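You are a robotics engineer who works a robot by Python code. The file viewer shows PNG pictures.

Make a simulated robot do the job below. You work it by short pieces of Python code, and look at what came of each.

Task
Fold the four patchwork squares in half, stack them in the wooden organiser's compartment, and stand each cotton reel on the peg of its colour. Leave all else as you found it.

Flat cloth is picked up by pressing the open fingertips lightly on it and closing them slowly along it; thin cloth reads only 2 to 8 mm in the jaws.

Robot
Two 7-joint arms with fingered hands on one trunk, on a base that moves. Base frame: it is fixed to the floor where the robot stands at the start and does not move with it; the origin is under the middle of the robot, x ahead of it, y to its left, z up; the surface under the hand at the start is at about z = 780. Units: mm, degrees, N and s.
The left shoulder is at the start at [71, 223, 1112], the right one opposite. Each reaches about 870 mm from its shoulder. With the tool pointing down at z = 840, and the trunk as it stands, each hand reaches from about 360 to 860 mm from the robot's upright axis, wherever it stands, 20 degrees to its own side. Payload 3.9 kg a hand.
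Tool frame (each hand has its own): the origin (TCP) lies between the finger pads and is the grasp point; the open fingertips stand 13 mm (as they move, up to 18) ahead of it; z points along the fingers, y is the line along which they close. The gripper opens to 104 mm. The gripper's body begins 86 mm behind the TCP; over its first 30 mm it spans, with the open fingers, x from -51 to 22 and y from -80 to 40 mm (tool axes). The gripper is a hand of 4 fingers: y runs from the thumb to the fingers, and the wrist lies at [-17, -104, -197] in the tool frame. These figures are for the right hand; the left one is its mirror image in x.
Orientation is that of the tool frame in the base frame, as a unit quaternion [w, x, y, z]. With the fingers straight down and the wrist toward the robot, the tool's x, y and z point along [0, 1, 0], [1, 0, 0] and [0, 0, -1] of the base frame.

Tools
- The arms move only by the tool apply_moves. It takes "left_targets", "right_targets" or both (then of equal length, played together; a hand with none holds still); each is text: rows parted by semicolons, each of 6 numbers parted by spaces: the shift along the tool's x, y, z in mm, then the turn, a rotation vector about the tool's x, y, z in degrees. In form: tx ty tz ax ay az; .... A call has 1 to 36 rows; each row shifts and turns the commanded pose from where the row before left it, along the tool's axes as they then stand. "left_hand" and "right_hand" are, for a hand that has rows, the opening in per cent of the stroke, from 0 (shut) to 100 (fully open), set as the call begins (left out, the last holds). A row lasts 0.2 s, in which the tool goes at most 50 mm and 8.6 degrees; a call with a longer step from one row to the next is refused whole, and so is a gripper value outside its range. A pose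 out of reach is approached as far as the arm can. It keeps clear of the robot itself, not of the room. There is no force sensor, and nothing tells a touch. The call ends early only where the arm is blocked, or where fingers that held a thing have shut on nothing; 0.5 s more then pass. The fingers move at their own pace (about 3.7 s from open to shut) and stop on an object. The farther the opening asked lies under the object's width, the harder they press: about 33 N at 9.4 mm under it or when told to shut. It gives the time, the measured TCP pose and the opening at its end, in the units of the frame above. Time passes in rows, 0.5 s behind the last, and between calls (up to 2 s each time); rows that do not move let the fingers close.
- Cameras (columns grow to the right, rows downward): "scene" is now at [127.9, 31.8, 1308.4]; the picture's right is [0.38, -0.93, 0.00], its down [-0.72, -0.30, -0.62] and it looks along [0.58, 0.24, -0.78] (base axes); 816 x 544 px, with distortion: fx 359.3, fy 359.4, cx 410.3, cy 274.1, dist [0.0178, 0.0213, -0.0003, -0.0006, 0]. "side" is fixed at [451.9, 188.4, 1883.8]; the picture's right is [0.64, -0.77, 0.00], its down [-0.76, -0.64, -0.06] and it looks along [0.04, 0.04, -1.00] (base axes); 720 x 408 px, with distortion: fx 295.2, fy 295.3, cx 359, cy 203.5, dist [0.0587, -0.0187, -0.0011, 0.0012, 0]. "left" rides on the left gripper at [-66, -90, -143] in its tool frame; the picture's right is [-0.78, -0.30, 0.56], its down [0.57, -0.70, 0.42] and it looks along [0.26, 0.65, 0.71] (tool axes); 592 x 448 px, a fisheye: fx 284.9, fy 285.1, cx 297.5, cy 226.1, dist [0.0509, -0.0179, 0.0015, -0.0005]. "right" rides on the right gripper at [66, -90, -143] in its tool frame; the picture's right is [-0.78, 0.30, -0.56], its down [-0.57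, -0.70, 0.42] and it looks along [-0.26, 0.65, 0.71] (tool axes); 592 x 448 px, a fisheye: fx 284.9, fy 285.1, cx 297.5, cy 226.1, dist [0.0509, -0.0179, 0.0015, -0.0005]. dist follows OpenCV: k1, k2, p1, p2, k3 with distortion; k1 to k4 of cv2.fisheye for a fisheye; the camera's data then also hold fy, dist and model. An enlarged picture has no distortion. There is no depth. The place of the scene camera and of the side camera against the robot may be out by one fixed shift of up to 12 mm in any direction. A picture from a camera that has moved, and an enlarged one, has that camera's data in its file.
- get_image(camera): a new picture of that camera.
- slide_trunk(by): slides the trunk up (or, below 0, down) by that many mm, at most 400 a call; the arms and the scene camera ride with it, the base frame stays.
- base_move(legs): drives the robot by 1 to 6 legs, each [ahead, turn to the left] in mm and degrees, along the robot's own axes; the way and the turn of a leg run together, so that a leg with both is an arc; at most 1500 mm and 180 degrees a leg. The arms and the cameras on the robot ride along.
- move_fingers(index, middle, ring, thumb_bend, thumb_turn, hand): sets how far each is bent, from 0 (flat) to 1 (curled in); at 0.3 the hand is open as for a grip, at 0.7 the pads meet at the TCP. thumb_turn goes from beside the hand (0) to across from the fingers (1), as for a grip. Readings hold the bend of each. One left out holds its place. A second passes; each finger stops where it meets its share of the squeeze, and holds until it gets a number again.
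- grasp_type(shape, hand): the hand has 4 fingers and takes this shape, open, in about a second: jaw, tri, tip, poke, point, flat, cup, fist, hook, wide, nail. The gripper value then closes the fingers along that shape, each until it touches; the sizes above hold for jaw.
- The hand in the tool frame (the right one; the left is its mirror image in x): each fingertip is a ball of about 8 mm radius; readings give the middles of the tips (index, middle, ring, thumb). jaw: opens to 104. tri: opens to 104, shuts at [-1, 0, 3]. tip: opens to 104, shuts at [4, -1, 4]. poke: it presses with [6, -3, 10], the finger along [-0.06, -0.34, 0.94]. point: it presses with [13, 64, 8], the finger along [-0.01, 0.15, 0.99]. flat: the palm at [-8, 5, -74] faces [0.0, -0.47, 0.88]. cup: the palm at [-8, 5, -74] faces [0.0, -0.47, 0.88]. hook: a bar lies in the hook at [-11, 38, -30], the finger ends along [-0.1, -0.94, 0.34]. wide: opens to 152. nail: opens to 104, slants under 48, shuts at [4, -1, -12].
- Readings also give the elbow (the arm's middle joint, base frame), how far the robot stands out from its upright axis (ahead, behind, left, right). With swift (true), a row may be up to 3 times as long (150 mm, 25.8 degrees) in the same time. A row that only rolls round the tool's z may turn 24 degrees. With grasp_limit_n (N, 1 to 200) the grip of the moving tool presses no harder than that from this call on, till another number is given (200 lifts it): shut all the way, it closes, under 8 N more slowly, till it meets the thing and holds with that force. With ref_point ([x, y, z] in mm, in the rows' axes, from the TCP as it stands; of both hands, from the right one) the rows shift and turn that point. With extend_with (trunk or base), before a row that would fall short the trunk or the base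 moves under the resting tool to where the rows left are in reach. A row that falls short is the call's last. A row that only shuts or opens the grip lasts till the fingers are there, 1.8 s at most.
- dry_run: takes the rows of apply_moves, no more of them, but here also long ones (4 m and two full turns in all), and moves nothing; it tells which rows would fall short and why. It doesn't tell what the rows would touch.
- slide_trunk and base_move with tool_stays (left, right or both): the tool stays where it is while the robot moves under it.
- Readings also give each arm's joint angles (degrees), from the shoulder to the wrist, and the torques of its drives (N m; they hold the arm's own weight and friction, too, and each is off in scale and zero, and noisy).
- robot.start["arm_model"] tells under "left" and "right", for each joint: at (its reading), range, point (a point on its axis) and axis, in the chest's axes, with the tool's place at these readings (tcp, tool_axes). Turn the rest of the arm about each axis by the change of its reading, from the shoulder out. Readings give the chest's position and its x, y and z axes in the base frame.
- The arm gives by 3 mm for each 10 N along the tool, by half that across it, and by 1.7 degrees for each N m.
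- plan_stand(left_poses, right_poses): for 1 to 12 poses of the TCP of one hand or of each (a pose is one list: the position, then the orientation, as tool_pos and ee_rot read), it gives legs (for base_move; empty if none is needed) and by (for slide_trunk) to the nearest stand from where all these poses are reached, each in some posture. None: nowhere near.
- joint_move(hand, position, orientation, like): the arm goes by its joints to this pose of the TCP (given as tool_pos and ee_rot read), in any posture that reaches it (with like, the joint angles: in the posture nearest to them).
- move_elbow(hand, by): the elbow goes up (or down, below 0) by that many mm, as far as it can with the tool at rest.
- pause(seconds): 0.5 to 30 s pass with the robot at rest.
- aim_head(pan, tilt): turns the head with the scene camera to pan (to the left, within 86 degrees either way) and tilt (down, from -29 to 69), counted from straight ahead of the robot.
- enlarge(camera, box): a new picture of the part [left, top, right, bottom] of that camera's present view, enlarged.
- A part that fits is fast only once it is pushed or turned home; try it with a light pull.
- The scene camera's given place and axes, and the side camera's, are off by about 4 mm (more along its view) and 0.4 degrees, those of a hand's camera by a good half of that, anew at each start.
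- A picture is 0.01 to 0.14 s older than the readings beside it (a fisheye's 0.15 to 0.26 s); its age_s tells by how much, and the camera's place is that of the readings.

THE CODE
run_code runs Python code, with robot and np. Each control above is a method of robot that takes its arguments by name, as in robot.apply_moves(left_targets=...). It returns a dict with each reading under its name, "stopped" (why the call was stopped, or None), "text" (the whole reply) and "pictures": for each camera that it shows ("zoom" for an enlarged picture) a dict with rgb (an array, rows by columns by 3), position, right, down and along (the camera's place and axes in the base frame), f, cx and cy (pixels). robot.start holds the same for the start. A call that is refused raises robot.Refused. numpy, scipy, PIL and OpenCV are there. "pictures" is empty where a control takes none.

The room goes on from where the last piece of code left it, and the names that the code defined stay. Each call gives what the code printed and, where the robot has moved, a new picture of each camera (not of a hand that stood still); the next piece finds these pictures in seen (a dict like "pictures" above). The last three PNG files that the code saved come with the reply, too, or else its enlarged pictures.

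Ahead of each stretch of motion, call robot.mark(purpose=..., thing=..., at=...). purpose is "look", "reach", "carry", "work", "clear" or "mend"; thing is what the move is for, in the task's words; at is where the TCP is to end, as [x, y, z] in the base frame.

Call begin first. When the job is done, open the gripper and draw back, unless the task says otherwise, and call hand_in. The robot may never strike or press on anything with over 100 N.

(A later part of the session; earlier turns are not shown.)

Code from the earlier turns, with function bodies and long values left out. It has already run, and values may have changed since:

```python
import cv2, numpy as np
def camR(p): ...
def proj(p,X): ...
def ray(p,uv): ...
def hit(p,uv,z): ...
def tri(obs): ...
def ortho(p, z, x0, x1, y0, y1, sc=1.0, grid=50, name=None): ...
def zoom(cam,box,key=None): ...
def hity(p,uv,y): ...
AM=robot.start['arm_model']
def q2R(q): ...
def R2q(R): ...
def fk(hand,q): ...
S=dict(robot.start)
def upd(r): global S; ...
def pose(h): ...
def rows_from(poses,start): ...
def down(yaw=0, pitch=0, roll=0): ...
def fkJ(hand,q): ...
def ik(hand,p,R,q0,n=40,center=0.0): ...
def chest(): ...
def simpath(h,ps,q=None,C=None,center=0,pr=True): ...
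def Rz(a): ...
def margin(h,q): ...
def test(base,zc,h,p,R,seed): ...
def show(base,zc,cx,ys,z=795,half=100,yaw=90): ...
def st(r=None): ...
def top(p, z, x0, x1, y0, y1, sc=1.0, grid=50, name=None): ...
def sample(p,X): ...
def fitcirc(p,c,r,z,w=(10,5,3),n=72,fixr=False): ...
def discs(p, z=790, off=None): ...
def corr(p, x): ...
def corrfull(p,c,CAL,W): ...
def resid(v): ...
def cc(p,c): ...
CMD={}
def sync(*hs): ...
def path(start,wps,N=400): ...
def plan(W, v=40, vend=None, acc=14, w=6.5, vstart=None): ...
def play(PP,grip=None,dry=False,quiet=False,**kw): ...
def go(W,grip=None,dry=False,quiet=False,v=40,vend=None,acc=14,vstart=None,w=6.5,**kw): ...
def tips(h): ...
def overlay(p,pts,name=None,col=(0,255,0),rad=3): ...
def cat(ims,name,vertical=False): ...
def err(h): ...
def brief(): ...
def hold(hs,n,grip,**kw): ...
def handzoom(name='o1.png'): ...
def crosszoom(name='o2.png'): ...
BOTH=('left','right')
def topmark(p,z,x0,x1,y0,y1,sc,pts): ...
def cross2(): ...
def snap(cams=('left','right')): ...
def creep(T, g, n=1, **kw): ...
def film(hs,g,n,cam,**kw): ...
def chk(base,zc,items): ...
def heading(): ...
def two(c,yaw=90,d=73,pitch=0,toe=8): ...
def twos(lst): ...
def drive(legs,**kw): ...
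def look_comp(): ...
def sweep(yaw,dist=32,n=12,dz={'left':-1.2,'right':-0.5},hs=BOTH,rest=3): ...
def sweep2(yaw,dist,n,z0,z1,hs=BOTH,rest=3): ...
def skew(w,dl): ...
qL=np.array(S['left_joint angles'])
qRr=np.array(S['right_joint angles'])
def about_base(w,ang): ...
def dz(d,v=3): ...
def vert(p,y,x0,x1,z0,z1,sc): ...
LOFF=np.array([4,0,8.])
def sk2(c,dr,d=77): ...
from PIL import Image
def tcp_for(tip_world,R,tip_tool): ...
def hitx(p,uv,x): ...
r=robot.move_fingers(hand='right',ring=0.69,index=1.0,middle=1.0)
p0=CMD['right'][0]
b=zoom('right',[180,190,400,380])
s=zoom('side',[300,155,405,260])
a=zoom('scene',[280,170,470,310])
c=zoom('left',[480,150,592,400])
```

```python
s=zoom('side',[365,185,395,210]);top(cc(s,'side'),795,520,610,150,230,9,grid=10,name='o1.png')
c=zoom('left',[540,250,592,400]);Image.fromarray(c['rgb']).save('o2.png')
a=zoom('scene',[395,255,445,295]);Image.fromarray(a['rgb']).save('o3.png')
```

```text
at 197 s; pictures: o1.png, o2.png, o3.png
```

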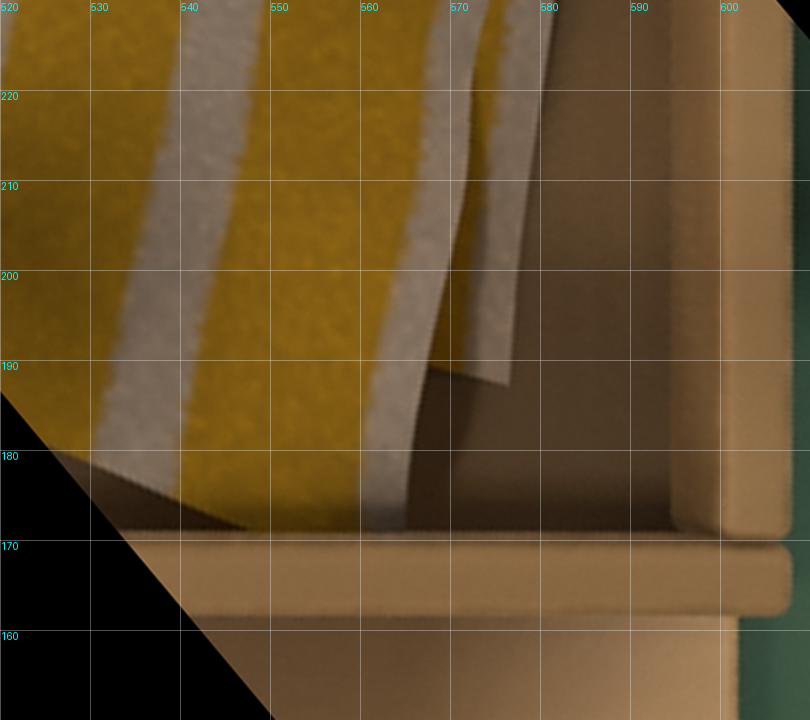

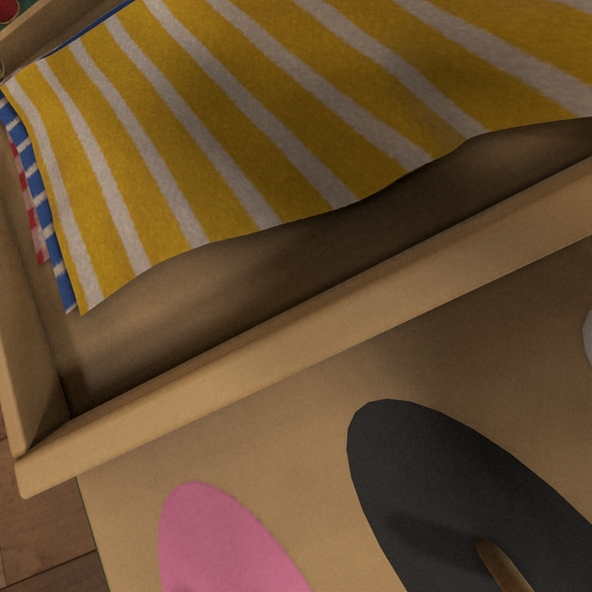

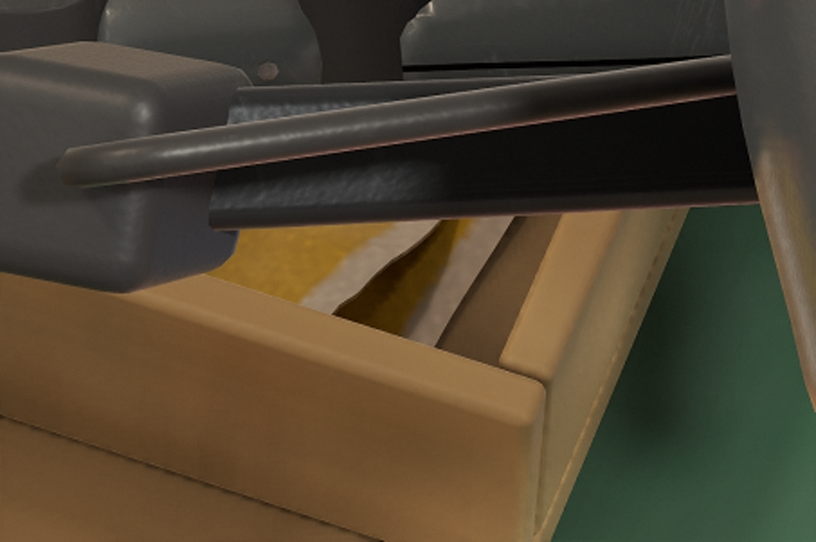

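```python
s=zoom('side',[380,30,500,140]);top(cc(s,'side'),780,890,1200,140,450,2.8,name='o1.png')
a=zoom('scene',[580,235,780,420]);top(cc(a,'scene'),780,890,1200,140,450,2.8,name='o2.png');Image.fromarray(a['rgb']).save('o3.png')
print(qL,qRr)
```

```text
[  87.9   48.4 -103.1   86.    73.7  -29.7   40.5] [  66.4   40.   -63.2   83.7 -138.9   76.4 -107.6]
at 197 s; pictures: o1.png, o2.png, o3.png
```

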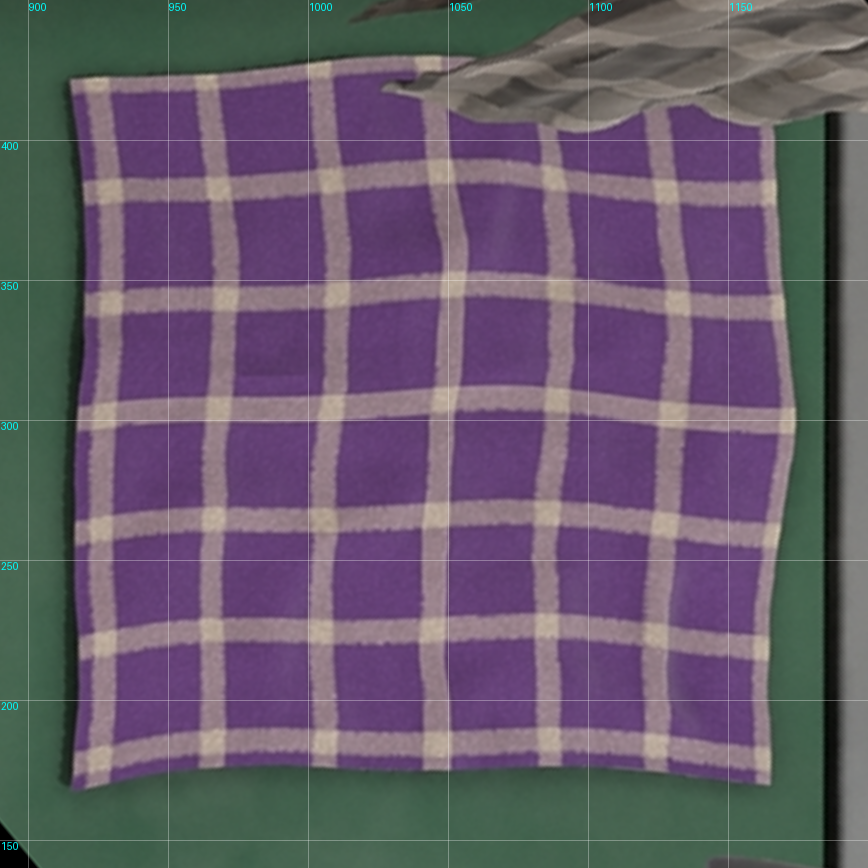

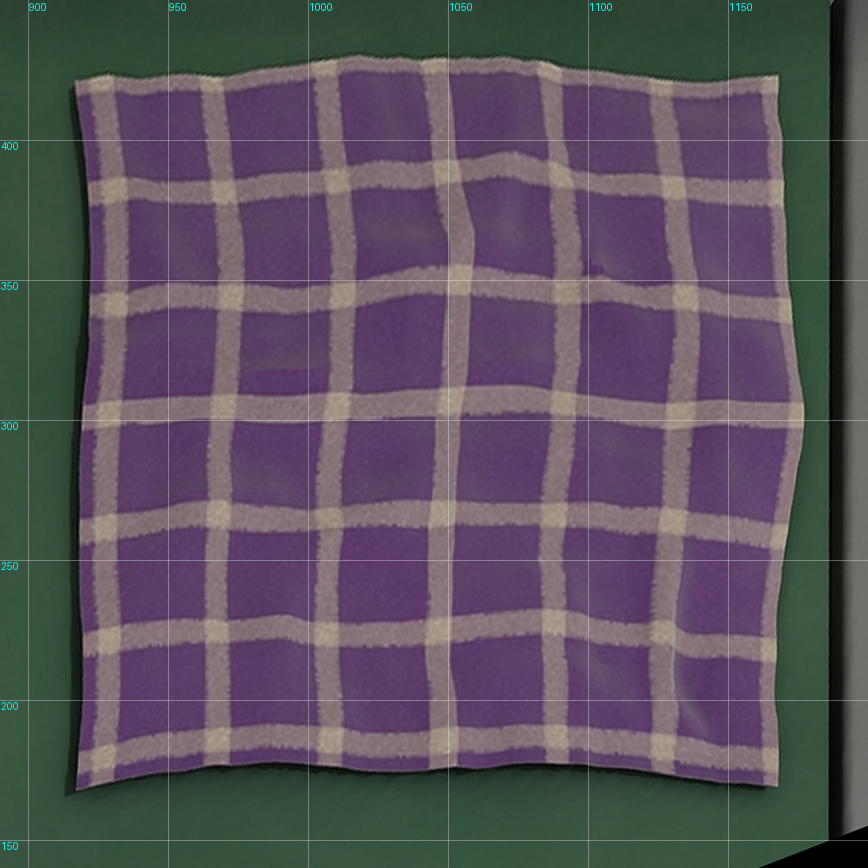

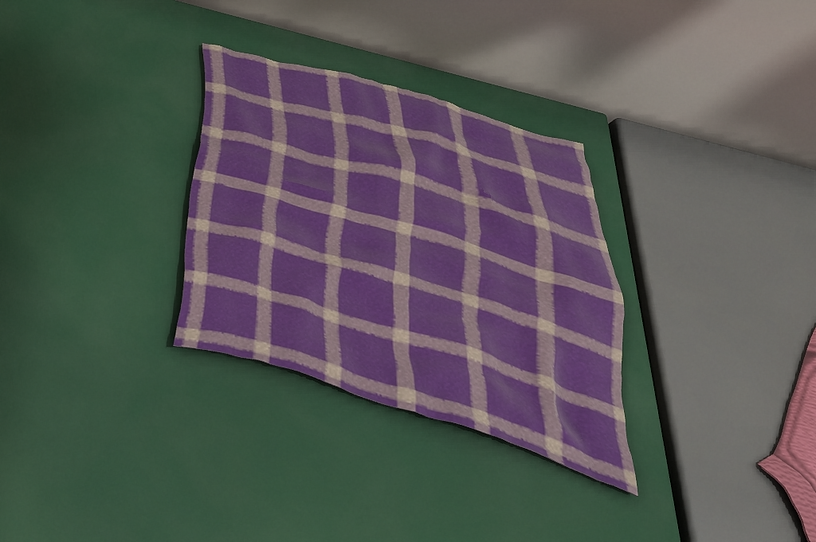

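```python
am=robot.start['arm_model']
for h in BOTH: print(h,[j['range'] for j in am[h]['joints']] if 'joints' in am[h] else am[h].keys())
def pq(w): return [list(map(float,w[0]))+list(map(float,R2q(w[1])))]
L0=LOFF.copy()
poses={'left':[(np.array([970,300,797.]),down(82)),(np.array([970,335,797.]),down(82)),(np.array([372,286,828.]),down(82)),(np.array([372,165,945.]),down(82))],
       'right':[(np.array([1118,298,790.]),down(98)),(np.array([1118,333,790.]),down(98)),(np.array([522,286,822.]),down(98)),(np.array([522,165,940.]),down(98))]}
r=robot.plan_stand(left_poses=[pq(w)[0] for w in poses['left']],right_poses=[pq(w)[0] for w in poses['right']]);print(r['text'])
```

```text
left dict_keys(['at', 'range', 'point', 'axis', 'slides', 'tcp', 'tool_axes'])
right dict_keys(['at', 'range', 'point', 'axis', 'slides', 'tcp', 'tool_axes'])
legs: [[0.0, -26.6], [167.7, 0.0], [0.0, 11.6]]
by: 0.0
at 197 s; pictures: scene, side
```

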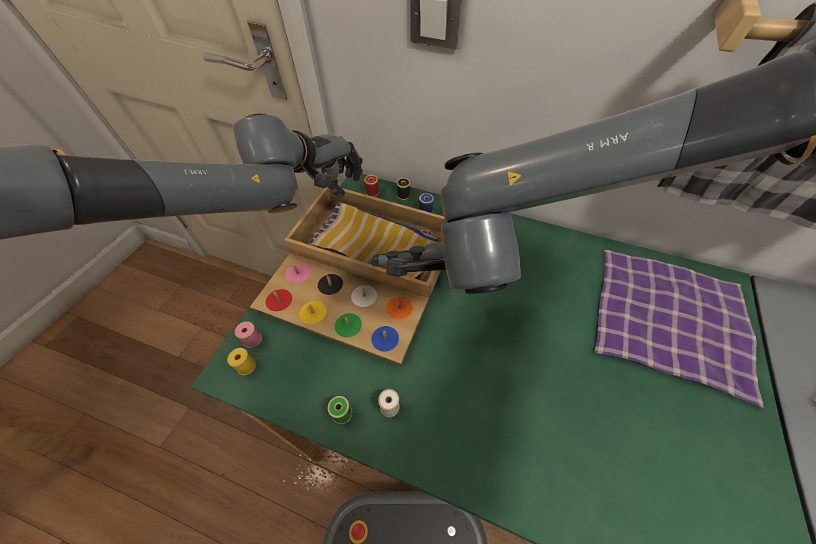

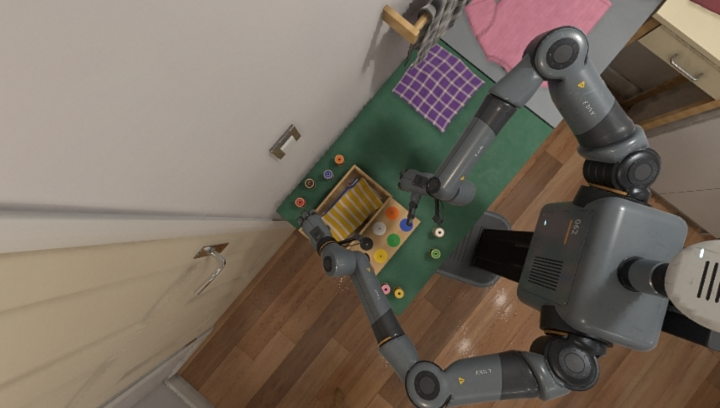

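```python
print(np.array(AM['left']['range']).T)
def walk(h,base,zc,seq,q,center=0.0,pr=False):
    c=np.array([base[0],base[1],zc]);Rc=Rz(base[2]);worst=999;emax=0;out=[]
    for p,R in seq:
        q,e,pts=ik(h,Rc.T@(np.array(p,float)-c),Rc.T@R,q,n=30,center=center)
        worst=min(worst,margin(h,q));emax=max(emax,e);out.append((p,q.copy(),e,Rc@pts[3]+c))
        if pr: print('   ',h[0],np.array(p),'e %.1f m %.0f'%(e,margin(h,q)),q,'elb',Rc@pts[3]+c)
    return worst,emax,out
def seqs(h):
    dx=-74 if h=='left' else 74;R=down(82 if h=='left' else 98);dzz=7 if h=='left' else 0
    return [([x+dx,y,z+dzz],R) for x,y,z in [(750,230,900),(900,250,880),(1044,298,830),(1044,298,790),(1044,333,790),(1040,290,870),(1020,230,950),(800,170,955),(600,140,955),(495,125,955),(450,165,934),(450,212,900),(450,250,862),(450,288,825)]]
for base in [(760,-160,96),(750,-190,92),(740,-200,90),(750,-175,90),(740,-175,86)]:
    for zc in (1200,1150):
        res=[]
        for h in BOTH:
            w_,e_,o=walk(h,base,zc,seqs(h),np.array(S[h+'_joint angles']),center=2.0)
            res.append('%s margin %.0f emax %.1f minelbow %.0f'%(h,w_,e_,min(x[1][3] for x in o)))
        print(base,zc,res)
```

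```text
[[ -66.  -23. -147.    2. -164. -115. -172.]
 [ 170.  147.  147.  144.  164.  115.  172.]]
(760, -160, 96) 1200 ['left margin 0 emax 61.3 minelbow 70', 'right margin 0 emax 45.9 minelbow 73']
(760, -160, 96) 1150 ['left margin 0 emax 84.7 minelbow 74', 'right margin 0 emax 43.8 minelbow 78']
(750, -190, 92) 1200 ['left margin 0 emax 52.5 minelbow 67', 'right margin 0 emax 20.4 minelbow 67']
(750, -190, 92) 1150 ['left margin 0 emax 74.8 minelbow 72', 'right margin 0 emax 76.0 minelbow 72']
(740, -200, 90) 1200 ['left margin 0 emax 52.7 minelbow 64', 'right margin 0 emax 14.0 minelbow 65']
(740, -200, 90) 1150 ['left margin 0 emax 73.9 minelbow 71', 'right margin 0 emax 7.6 minelbow 70']
(750, -175, 90) 1200 ['left margin 0 emax 68.7 minelbow 70', 'right margin 0 emax 24.7 minelbow 67']
(750, -175, 90) 1150 ['left margin 0 emax 90.7 minelbow 74', 'right margin 0 emax 269.2 minelbow 101']
(740, -175, 86) 1200 ['left margin 0 emax 80.9 minelbow 70', 'right margin 0 emax 23.4 minelbow 65']
(740, -175, 86) 1150 ['left margin 0 emax 101.6 minelbow 75', 'right margin 0 emax 96.3 minelbow 71']
at 197 s; pictures: none, as the robot has not moved
```

```python
for h in BOTH: walk(h,(740,-200,90),1200,seqs(h),np.array(S[h+'_joint angles']),center=2.0,pr=True)
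def sq(h,lst,yaw=90):
    dx=-74 if h=='left' else 74;R=down(yaw-8 if h=='left' else yaw+8);dzz=7 if h=='left' else 0;ex=Rz(yaw)@np.array([0,-1,0.])
    return [(np.array([x,y,z+dzz])+dx*ex,R) for x,y,z in lst]
pur=[(950,240,900),(1044,298,830),(1044,298,790),(1044,333,790),(1040,290,870),(1020,230,950)]
com=[(520,125,955),(495,125,955),(450,165,934),(450,212,900),(450,250,862),(450,288,825)]
print()
for xy in [(740,-200),(740,-240),(760,-270),(800,-240),(800,-290),(860,-290)]:
    for hd in (62,70,78):
        res=[]
        for h in BOTH:
            w_,e_,o=walk(h,(*xy,hd),1200,sq(h,pur),np.array(S[h+'_joint angles']),center=2.0);res.append('%s m %.0f e %.1f elb %.0f'%(h[0],w_,e_,min(x[1][3] for x in o)))
        print('pur',xy,hd,res)
    for hd in (112,120,128):
        res=[]
        for h in BOTH:
            w_,e_,o=walk(h,(*xy,hd),1200,sq(h,com),np.array(S[h+'_joint angles']),center=2.0);res.append('%s m %.0f e %.1f elb %.0f'%(h[0],w_,e_,min(x[1][3] for x in o)))
        print('com',xy,hd,res)
```

```text
l [676 230 907] e 0.0 m 2 [ 59.2  64.4 -87.8 142.   21.9 -76.6  94.8] elb [ 304.    75.8 1160.8]
    l [826 250 887] e 0.0 m 25 [ 65.8  31.4 -87.7 119.2  26.8 -85.9  99.3] elb [ 446.   151.5 1112.6]
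    l [970 298 837] e 0.0 m 24 [ 70.3   1.1 -89.1  78.2  30.8 -75.6  95.8] elb [ 598.   143.3 1094.8]
    l [970 298 797] e 0.0 m 22 [ 66.7  -1.5 -91.8  72.3  27.7 -71.6  96.4] elb [ 604.8  131.2 1075.5]
    l [970 333 797] e 0.0 m 20 [ 67.4  -3.4 -90.1  64.4  29.4 -67.2  91.9] elb [ 614.9  129.1 1078.4]
    l [966 290 877] e 0.0 m 27 [ 71.    3.6 -84.6  84.8  31.3 -81.5  94.2] elb [ 587.8  149.5 1102.4]
    l [946 230 957] e 0.0 m 20 [ 76.2   9.8 -80.1 104.7  37.3 -95.1  99.8] elb [ 566.4  165.9 1135.8]
    l [726 170 962] e 0.0 m 0 [  21.8   26.   -59.7  143.6   -0.9 -111.6   62. ] elb [421.7  -1.1 955.4]
    l [526 140 962] e 48.9 m 0 [  -4.2  -23.   -12.4  144.   -26.4 -113.1  -20.4] elb [ 635.4 -118.5  935. ]
    l [421 125 962] e 52.7 m 0 [   9.7  -23.    26.   144.    -9.9 -115.   -40.9] elb [620.4 -61.4 936.6]
    l [376 165 941] e 1.5 m 0 [  16.8  -22.9   41.9  144.    -0.4 -115.   -48.8] elb [616.2 -35.1 942.5]
    l [376 212 907] e 0.0 m 7 [   7.7  -15.9   32.2  135.5    6.6 -104.5  -38.4] elb [582.5 -68.5 923.2]
    l [376 250 869] e 0.0 m 15 [  2.   -7.9  25.  126.9  12.1 -94.  -30.4] elb [544.4 -92.9 913. ]
    l [376 288 832] e 0.0 m 22 [  1.2  -1.   20.1 117.1  15.2 -84.5 -25. ] elb [512.2 -96.1 911.4]
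    r [824 230 900] e 0.0 m 13 [  96.    64.5 -105.2  130.6 -134.2   58.9  -83.9] elb [1136.3  107.2 1293.3]
    r [974 250 880] e 0.0 m 16 [  88.7   93.2 -111.3  128.3 -134.6   37.4 -109.4] elb [1222.7  -13.1 1287.9]
    r [1118  298  830] e 0.0 m 14 [  83.1   94.7 -122.6  100.7  -97.6    9.4 -157.7] elb [1230.2  -25.4 1274. ]
    r [1118  298  790] e 0.0 m 29 [  74.4   89.6 -116.1   96.9 -112.1    8.  -142.7] elb [1226.9   -5.  1252.3]
    r [1118  333  790] e 0.0 m 7 [  70.    85.6 -112.    89.6  -89.8    7.3 -164.9] elb [1222.7    9.5 1236.2]
    r [1114  290  870] e 0.0 m 8 [  74.9  102.7 -108.1  106.8  -94.5   16.7 -163.8] elb [1238.5  -63.6 1278. ]
    r [1094  230  950] e 0.0 m 5 [  75.1  121.9  -99.3  124.8  -91.8   26.5 -166.9] elb [1230.9 -154.9 1306.1]
    r [874 170 955] e 14.0 m 0 [ 140.6   65.5 -142.3  144.  -125.    42.5  -73.3] elb [1104.6   31.6 1433. ]
    r [674 140 955] e 0.0 m 19 [ 125.3   28.2 -103.8  125.  -110.    63.8  -57.6] elb [ 931.4  126.8 1393.3]
    r [569 125 955] e 0.0 m 34 [ 124.1   11.2  -96.4  105.9 -103.6   68.7  -61.5] elb [ 850.1  124.1 1363. ]
    r [524 165 934] e 0.0 m 27 [ 119.8    4.4  -98.1   91.4 -104.3   66.5  -69.1] elb [ 826.2  128.8 1329.4]
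    r [524 212 900] e 0.0 m 26 [ 113.9    3.2 -102.2   84.  -107.7   62.3  -73.7] elb [ 829.8  141.3 1298.9]
    r [524 250 862] e 0.0 m 24 [ 107.3    0.9 -105.1   75.6 -110.9   58.7  -77.9] elb [ 830.2  149.2 1262.9]
    r [524 288 825] e 0.0 m 21 [  99.9   -1.6 -106.7   65.3 -113.6   55.1  -83.9] elb [ 830.2  152.1 1223. ]

pur (740, -200) 62 ['l m 7 e 0.0 elb 97', 'r m 0 e 40.4 elb 67']
pur (740, -200) 70 ['l m 13 e 0.0 elb 89', 'r m 0 e 15.2 elb 74']
pur (740, -200) 78 ['l m 15 e 0.0 elb 80', 'r m 1 e 0.0 elb 81']
com (740, -200) 112 ['l m 0 e 30.3 elb 107', 'r m 18 e 0.0 elb 89']
com (740, -200) 120 ['l m 0 e 0.0 elb 100', 'r m 12 e 0.0 elb 97']
com (740, -200) 128 ['l m 2 e 0.0 elb 93', 'r m 7 e 0.0 elb 104']
pur (740, -240) 62 ['l m 11 e 0.0 elb 91', 'r m 0 e 72.9 elb 57']
pur (740, -240) 70 ['l m 17 e 0.0 elb 82', 'r m 0 e 42.4 elb 65']
pur (740, -240) 78 ['l m 20 e 0.0 elb 72', 'r m 0 e 19.6 elb 73']
com (740, -240) 112 ['l m 0 e 0.0 elb 99', 'r m 20 e 0.0 elb 83']
com (740, -240) 120 ['l m 3 e 0.0 elb 91', 'r m 14 e 0.0 elb 92']
com (740, -240) 128 ['l m 10 e 0.0 elb 82', 'r m 8 e 0.0 elb 100']
pur (760, -270) 62 ['l m 12 e 0.0 elb 90', 'r m 0 e 75.8 elb 49']
pur (760, -270) 70 ['l m 19 e 0.0 elb 81', 'r m 0 e 47.3 elb 58']
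pur (760, -270) 78 ['l m 23 e 0.0 elb 70', 'r m 0 e 22.0 elb 67']
com (760, -270) 112 ['l m 4 e 0.0 elb 91', 'r m 26 e 0.0 elb 74']
com (760, -270) 120 ['l m 10 e 0.0 elb 81', 'r m 19 e 0.0 elb 83']
com (760, -270) 128 ['l m 17 e 0.0 elb 70', 'r m 13 e 0.0 elb 92']
pur (800, -240) 62 ['l m 3 e 0.0 elb 102', 'r m 0 e 17.4 elb 58']
pur (800, -240) 70 ['l m 9 e 0.0 elb 94', 'r m 7 e 0.0 elb 68']
pur (800, -240) 78 ['l m 16 e 0.0 elb 85', 'r m 18 e 0.0 elb 76']
com (800, -240) 112 ['l m 1 e 0.0 elb 94', 'r m 32 e 0.0 elb 69']
com (800, -240) 120 ['l m 7 e 0.0 elb 86', 'r m 26 e 0.0 elb 79']
com (800, -240) 128 ['l m 14 e 0.0 elb 75', 'r m 19 e 0.0 elb 88']
pur (800, -290) 62 ['l m 10 e 0.0 elb 93', 'r m 0 e 53.8 elb 44']
pur (800, -290) 70 ['l m 16 e 0.0 elb 85', 'r m 0 e 30.5 elb 54']
pur (800, -290) 78 ['l m 23 e 0.0 elb 75', 'r m 0 e 0.3 elb 63']
com (800, -290) 112 ['l m 10 e 0.0 elb 81', 'r m 36 e 0.0 elb 60']
com (800, -290) 120 ['l m 17 e 0.0 elb 70', 'r m 29 e 0.0 elb 71']
com (800, -290) 128 ['l m 24 e 0.0 elb 55', 'r m 22 e 0.0 elb 80']
pur (860, -290) 62 ['l m 4 e 0.0 elb 102', 'r m 0 e 17.2 elb 43']
pur (860, -290) 70 ['l m 10 e 0.0 elb 94', 'r m 7 e 0.0 elb 55']
pur (860, -290) 78 ['l m 16 e 0.0 elb 86', 'r m 20 e 0.0 elb 66']
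com (860, -290) 112 ['l m 16 e 0.0 elb 72', 'r m 28 e 0.0 elb 39']
com (860, -290) 120 ['l m 22 e 0.0 elb 58', 'r m 34 e 0.0 elb 54']
com (860, -290) 128 ['l m 29 e 0.0 elb 32', 'r m 33 e 0.0 elb 66']
at 197 s; pictures: none, as the robot has not moved
```

```python
def simlegs(legs,b):
    x,y,h=b
    for d,t in legs:
        n=50
        for i in range(n):
            hm=np.radians(h+t/n/2);x+=d/n*np.cos(hm);y+=d/n*np.sin(hm);h+=t/n
        print('  ',round(x),round(y),round(h,1))
    return x,y,h
legs=[[-175,0],[0,-31],[200,0]]
bf=simlegs(legs,(745.3,-323.1,111.3))
for hd,lst in ((80.3,pur),(116,com),(120,com)):
    for h in BOTH:
        w_,e_,o=walk(h,(bf[0],bf[1],hd),1200,sq(h,lst),np.array(S[h+'_joint angles']),center=2.0);print(hd,h,'m %.0f e %.1f elb %.0f'%(w_,e_,min(x[1][3] for x in o)))
# ready pose: world pose wanted on arrival, mapped back to the present stand
def rel(p,R,b_from,b_to):
    Rd=Rz(b_to[2]-b_from[2]);return Rd@(np.array(p,float)-[b_from[0],b_from[1],0])+[b_to[0],b_to[1],0],Rd@R
ready={}
for h,dx,yw in (('left',-78,82),('right',78,98)):
    ready[h]=rel([1010+dx,215,905],down(yw),bf,(745.3,-323.1,111.3));print(h,ready[h][0])
W={'left':[(np.array([420,275,925.]),down(90,8)),ready['left']],'right':[((CMD['right'][0]+ready['right'][0])/2+[0,0,8],down(116)),ready['right']]}
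go(W,dry=True,v=34)
for h in BOTH: simpath(h,W[h],center=1.0)
```

```text
809 -486 111.3
   809 -486 80.3
   843 -289 80.3
80.3 left m 20 e 0.0 elb 80
80.3 right m 18 e 0.0 elb 68
116 left m 17 e 0.0 elb 70
116 right m 35 e 0.0 elb 53
120 left m 20 e 0.0 elb 63
120 right m 34 e 0.0 elb 59
left [562.4 155.  905. ]
right [696.1 235.3 905. ]
rows 10 every row is in reach
left fingertips at the last pose, as now bent (base frame): [[562.0, 179.0, 901.0], [543.0, 172.0, 901.0], [524.0, 164.0, 905.0], [572.0, 132.0, 902.0]]
right fingertips at the last pose, as now bent (base frame): [[693.0, 225.0, 961.0], [709.0, 235.0, 961.0], [714.0, 260.0, 905.0], [640.0, 133.0, 992.0]]
[420. 275. 925.] q [ 74.6  55.2 -90.3  97.7  41.3 -37.1  65.6] e 0.0 elb [ 265.5 -164.7 1199.8] wr [ 403.2  144.2 1105.1]
[562.4 155.  905. ] q [ 70.1  44.2 -87.7 119.8  33.2 -80.6 101.4] e 0.0 elb [ 296.  -133.4 1159.2] wr [ 587.7   52.2 1101.6]
[670.5 192.7 910.5] q [  96.4   68.  -106.4  117.5 -126.4   50.1  -96.2] e 0.0 elb [1016.1   98.7 1298.9] wr [ 731.5  106.1 1107. ]
[696.1 235.3 905. ] q [  94.5   74.3 -109.9  109.5 -115.8   32.6 -124.7] e 0.0 elb [1047.    85.6 1294.4] wr [ 774.9  164.7 1101.5]
at 197 s; pictures: scene, side
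```

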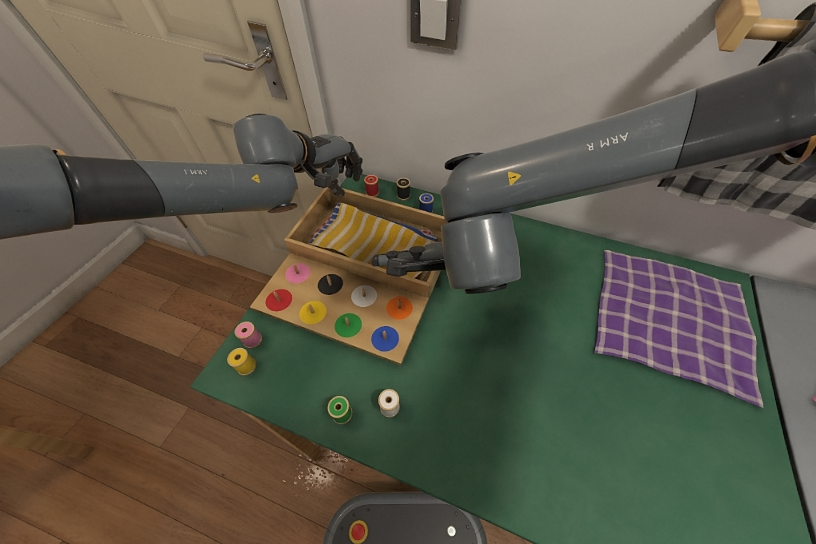

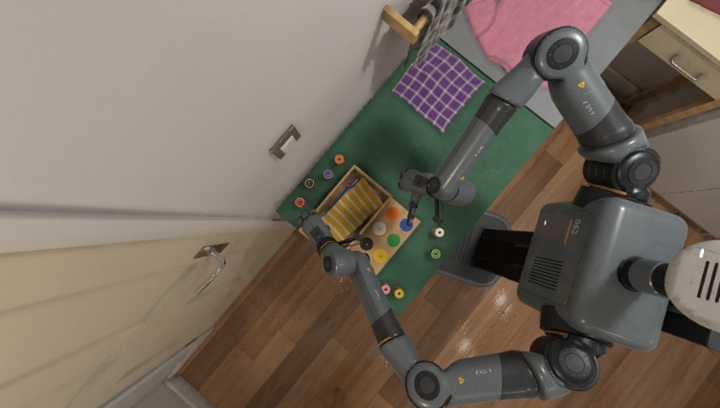

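```python
robot.mark(purpose='reach',thing='purple patchwork square',at=[1118,295,795])
go(W,grip=78,v=30)
r=drive(legs)
print(S['right_fingertips'],S['right_bend'],S['left_bend'])
```

```text
t 199.1 stopped None base [745.3, -323.1, 111.3] chest [744.4, -325.9, 1202.5]
  left [562.7, 154.1, 905.6] z [0.0, 0.0, -1.0] yaw 113.2 w 82.2 elb [296.2, -128.1, 1181.0] q [74.9, 45.0, -92.1, 120.5, 34.9, -78.1, 105.1]
  right [696.8, 233.9, 904.8] z [0.0, -0.0, -1.0] yaw 129.2 w 80.6 elb [1039.2, 86.2, 1306.9] q [98.8, 73.2, -114.9, 109.7, -115.8, 30.7, -122.4]
  err left [ 0.3 -0.9  0.6] tips [[-10.5, 47.5, 5.3], [10.3, 47.8, 4.1], [33.9, 48.0, 0.4], [0.1, -50.1, 3.4]]
  err right [ 0.7 -1.4 -0.2] tips [[10.5, 48.3, 3.4], [-11.0, 47.8, 3.2], [-33.7, 48.3, 0.7], [0.3, -48.9, 1.6]]
t 203.7 stopped None base [843.0, -286.6, 80.9] chest [839.5, -287.3, 1202.6]
  left [926.6, 218.1, 904.5] z [0.0, -0.0, -1.0] yaw 82.5 w 82.2 elb [553.1, 109.0, 1180.8] q [74.8, 45.1, -92.1, 120.5, 35.0, -78.0, 104.8]
  right [1083.1, 218.6, 904.3] z [0.0, -0.0, -1.0] yaw 98.5 w 80.6 elb [1302.9, -83.9, 1306.0] q [98.7, 73.2, -114.8, 109.7, -115.8, 30.8, -122.5]
[[10.5, 48.3, 3.4], [-11.0, 47.8, 3.2], [-33.7, 48.3, 0.7], [0.3, -48.9, 1.6]] [0.39, 0.39, 0.39, 0.39, 0.98] [0.38, 0.39, 0.39, 0.39, 0.98]
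at 204 s; pictures: scene, right, left, side
```

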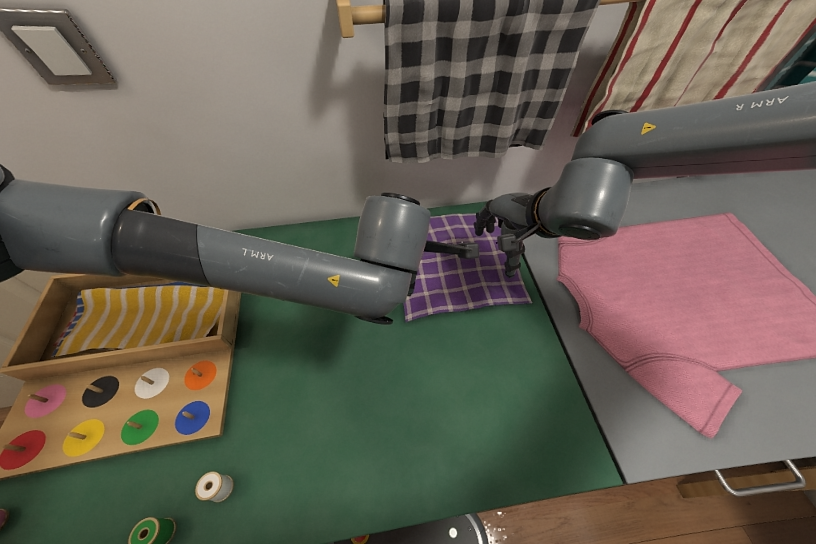

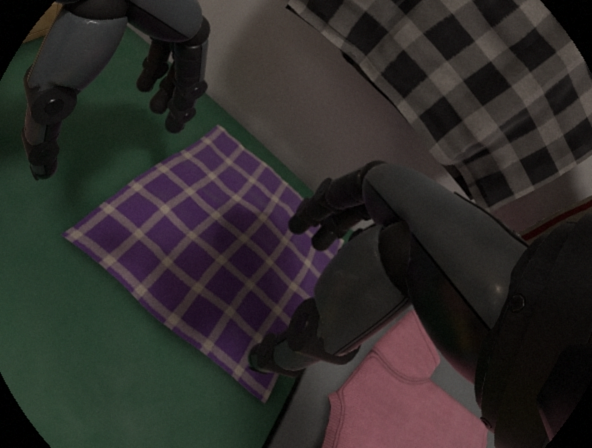

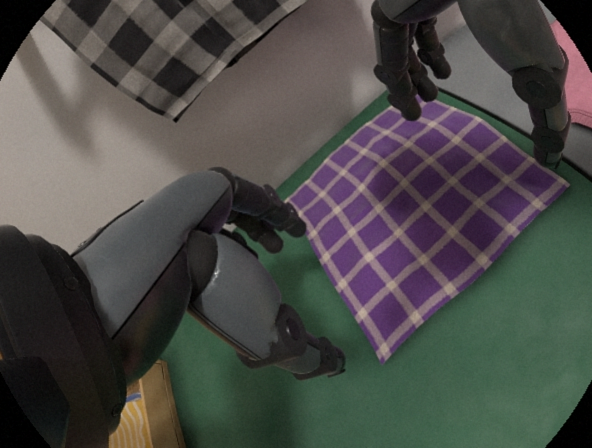

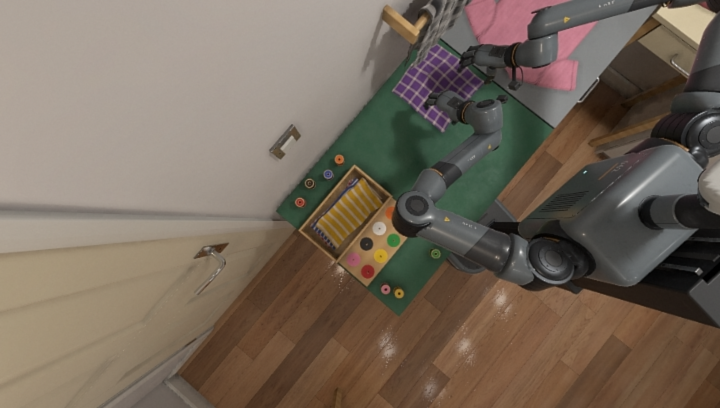

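```python
pl=seen['left'];pr=seen['right']
b=zoom('right',[50,110,370,420]);c=zoom('left',[270,80,592,380])
i1=top(cc(b,'right'),781,890,1200,140,450,2.2,name='t1.png');i2=top(cc(c,'left'),781,890,1200,140,450,2.2,name='t2.png')
cat([Image.open('t1.png'),Image.open('t2.png')],'o1.png')
cat([Image.fromarray(b['rgb']),Image.fromarray(c['rgb'])],'o2.png')
s=zoom('side',[300,155,405,260]);top(cc(s,'side'),797,290,620,150,360,2.6,name='o3.png')
```

```text
at 204 s; pictures: o1.png, o2.png, o3.png
```

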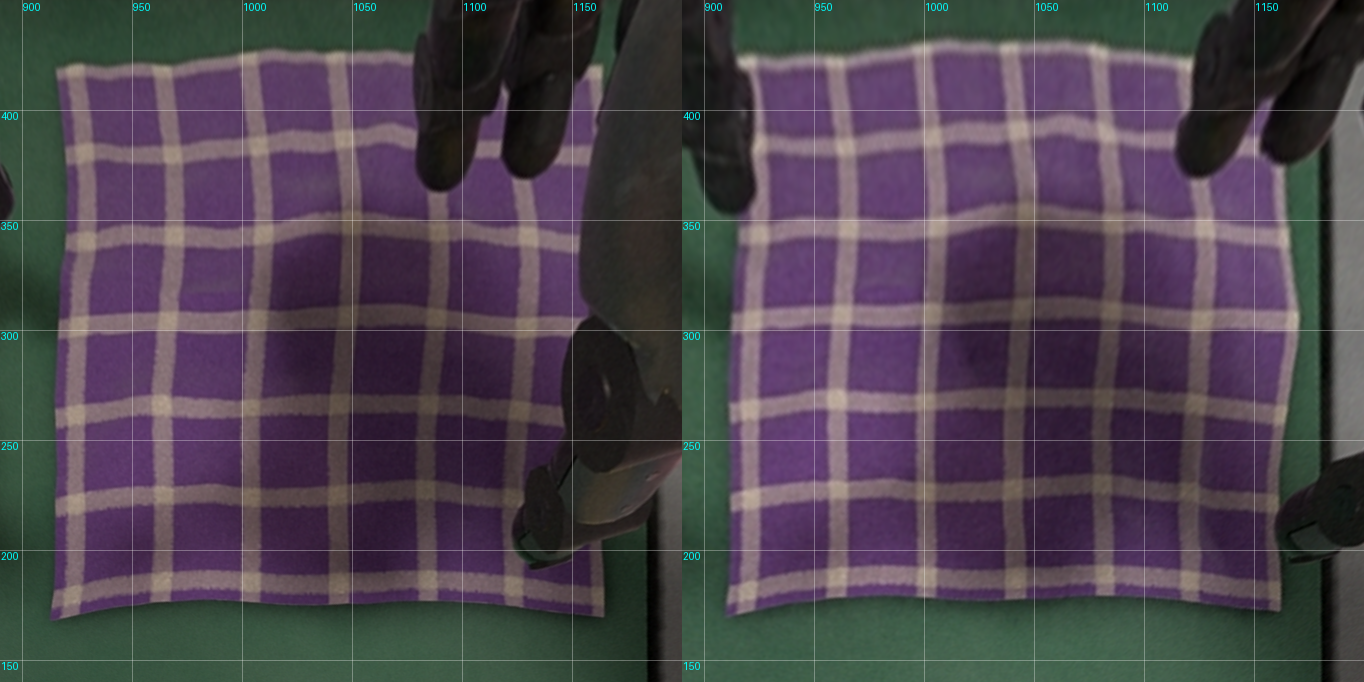

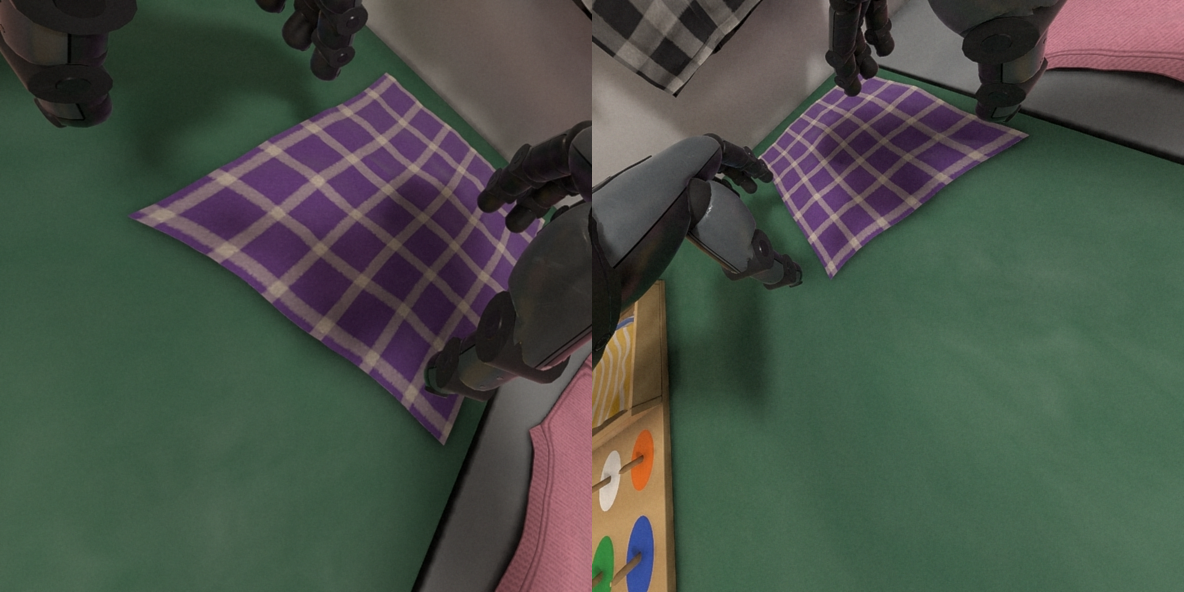

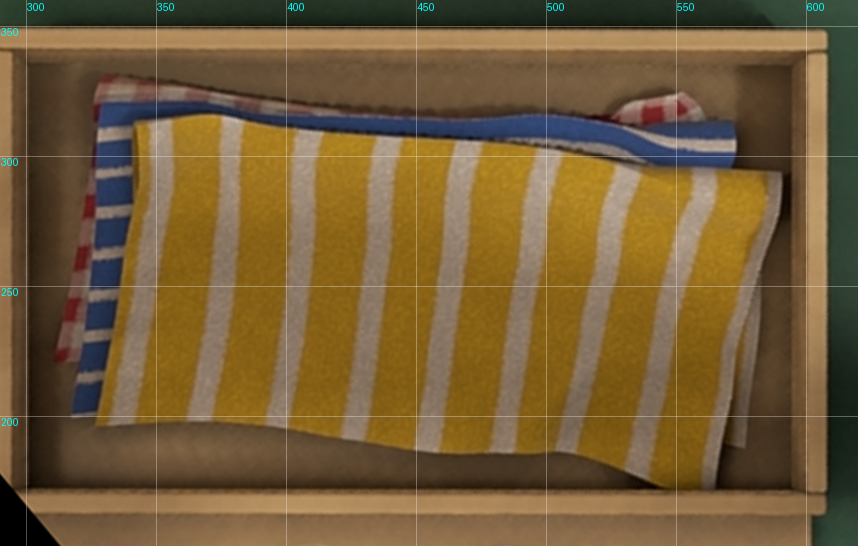

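```python
W={'left':[(np.array([962,288,845.]),down(82,0.5)),(np.array([967,299,802.]),down(82,0.5))],'right':[(np.array([1112,284,838.]),down(98,0)),(np.array([1116,295.5,795.]),down(98,0))]}
go(W,v=30,vend=4);brief()
for h in BOTH: print(tips(h))
b=zoom('right',[30,110,370,440]);c=zoom('left',[250,110,592,440])
cat([Image.fromarray(b['rgb']),Image.fromarray(c['rgb'])],'o2.png')
top(cc(b,'right'),781,890,1200,140,450,2.2,name='t1.png');top(cc(c,'left'),781,890,1200,140,450,2.2,name='t2.png')
cat([Image.open('t1.png'),Image.open('t2.png')],'o1.png')
```

```text
t 205.6 stopped None base [843.0, -286.6, 80.9] chest [839.3, -288.9, 1201.5]
  left [967.2, 297.4, 803.7] z [0.0, 0.01, -1.0] yaw 82.0 w 82.2 elb [620.8, 109.9, 1128.0] q [70.3, 29.0, -96.8, 89.2, 31.3, -62.6, 100.5]
  right [1115.8, 292.8, 795.1] z [0.0, 0.0, -1.0] yaw 98.1 w 80.6 elb [1267.2, -22.0, 1231.8] q [84.4, 55.9, -115.4, 80.6, -109.5, 17.2, -132.0]
  err left [ 0.2 -1.6  1.7] tips [[-10.5, 47.5, 5.3], [10.3, 47.8, 4.1], [33.9, 48.0, 0.4], [0.1, -50.1, 3.4]]
  err right [-0.2 -2.7  0.1] tips [[10.5, 48.3, 3.4], [-11.0, 47.8, 3.2], [-33.7, 48.3, 0.7], [0.3, -48.9, 1.6]]
left cmd [967. 299. 802.] err [ 0.2 -1.6  1.7] w 82.2 bend [0.38, 0.39, 0.39, 0.39, 0.98] tq [17.15, 3.9, 8.84, 1.39, -1.28, -0.18, 0.02] tipz [5.3, 4.1, 0.4, 3.4]
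right cmd [1116.   295.5  795. ] err [-0.2 -2.7  0.1] w 80.6 bend [0.39, 0.39, 0.39, 0.39, 0.98] tq [17.6, 4.71, 6.83, -2.28, 0.38, -0.45, 0.04] tipz [3.4, 3.2, 0.7, 1.6]
[[984.2 343.  798.9]
 [963.7 346.2 800.1]
 [940.3 349.7 803.8]
 [960.1 247.8 799.8]]
[[1098.6  339.1  791.8]
 [1119.9  341.7  792.1]
 [1142.3  345.4  794.7]
 [1122.4  244.4  793.3]]
at 206 s; pictures: scene, right, left, side, t1.png, t2.png, o1.png
```

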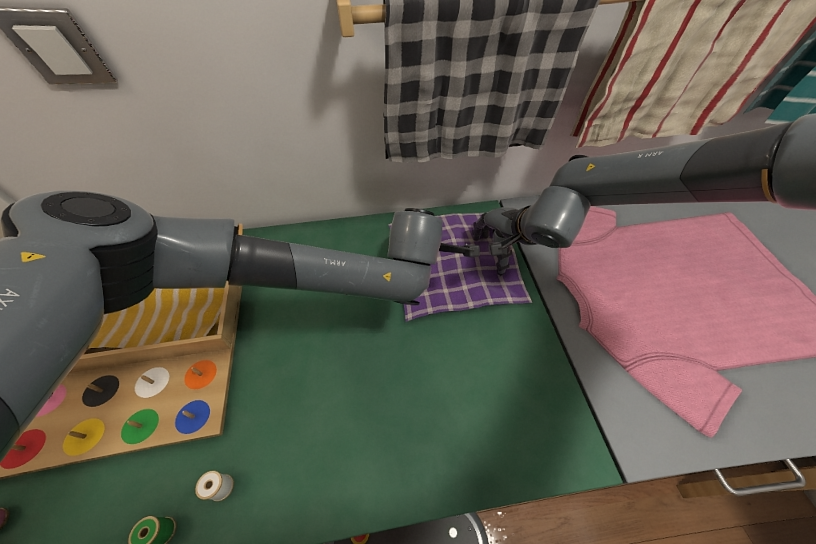

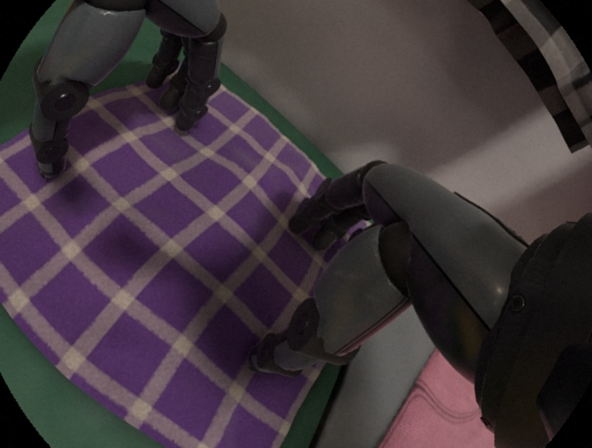

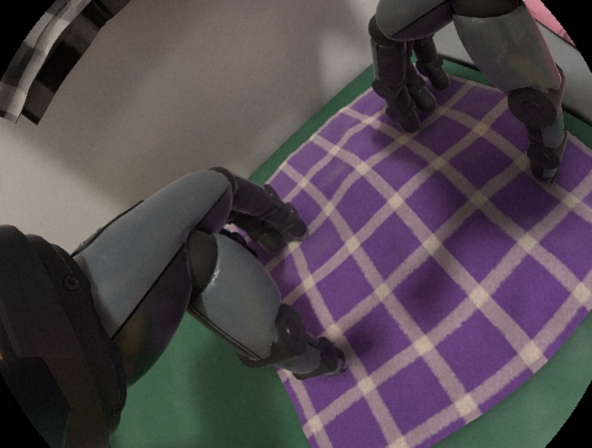

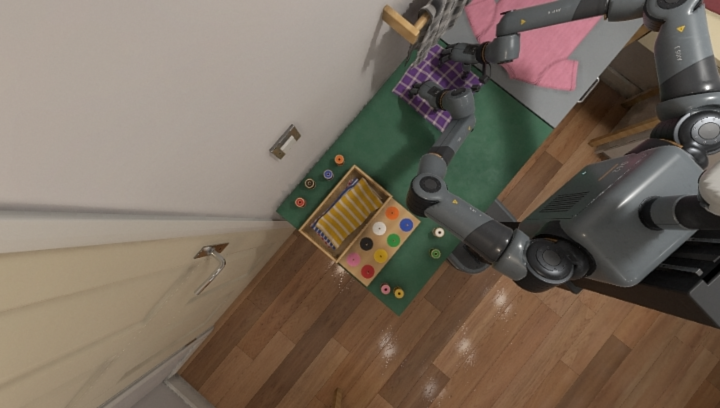

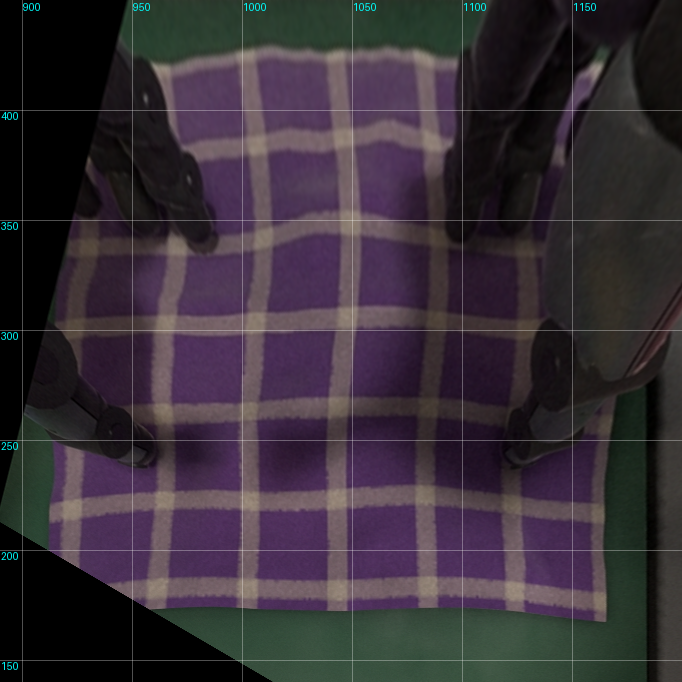

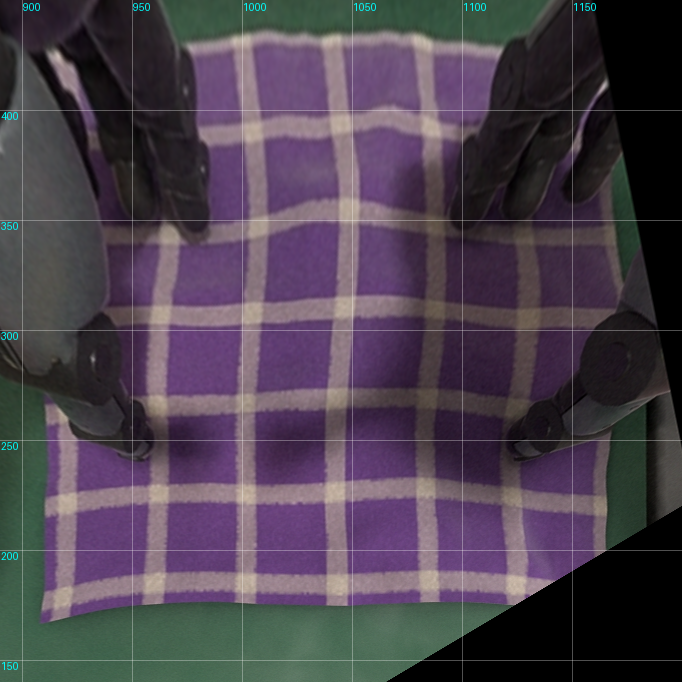

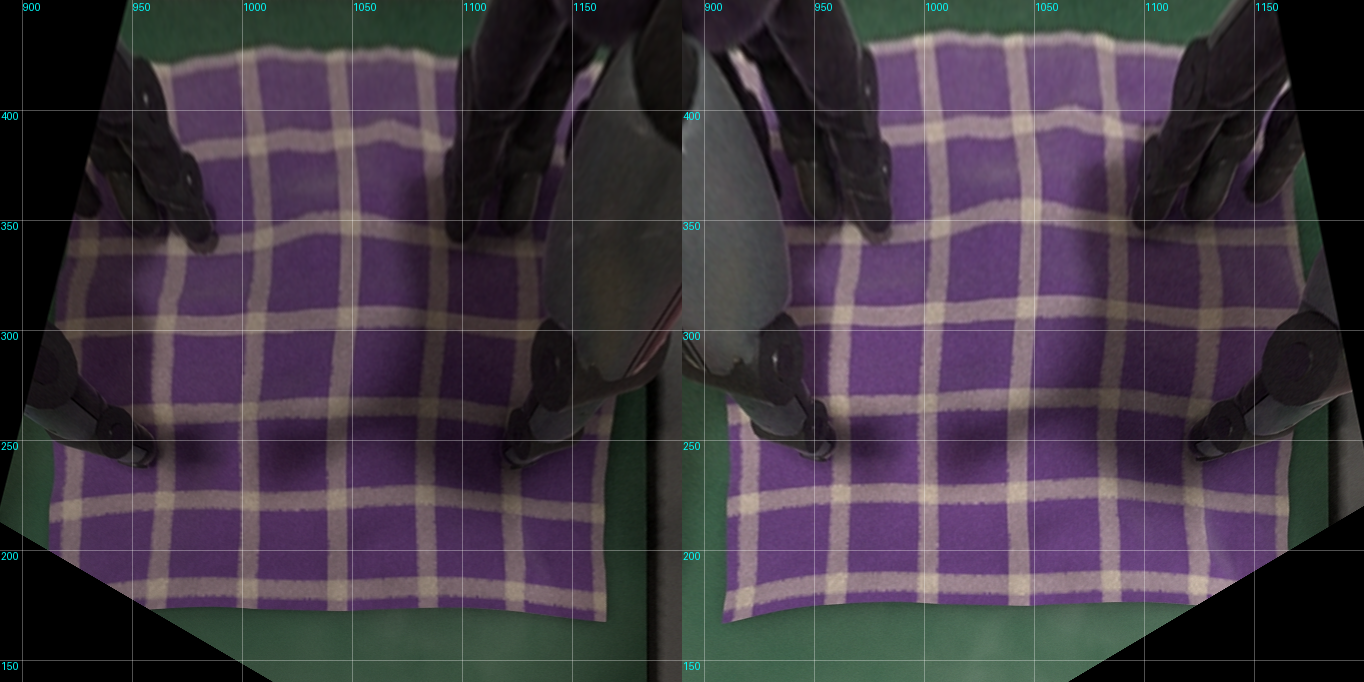

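```python
z1=zoom('right',[20,130,90,200]);z2=zoom('right',[145,80,215,150]);z3=zoom('left',[510,135,580,205]);z4=zoom('left',[380,75,450,145])
ims=[Image.fromarray(z['rgb']).resize((450,450)) for z in (z1,z2,z3,z4)]
cat(ims[:2],'o1.png');cat(ims[2:],'o2.png')
z1=zoom('left',[300,320,370,390]);z2=zoom('left',[255,195,325,265]);z3=zoom('right',[225,320,295,390]);z4=zoom('right',[275,195,345,265])
cat([Image.fromarray(z['rgb']).resize((380,380)) for z in (z1,z2,z3,z4)],'o3.png')
```

```text
at 206 s; pictures: o1.png, o2.png, o3.png
```

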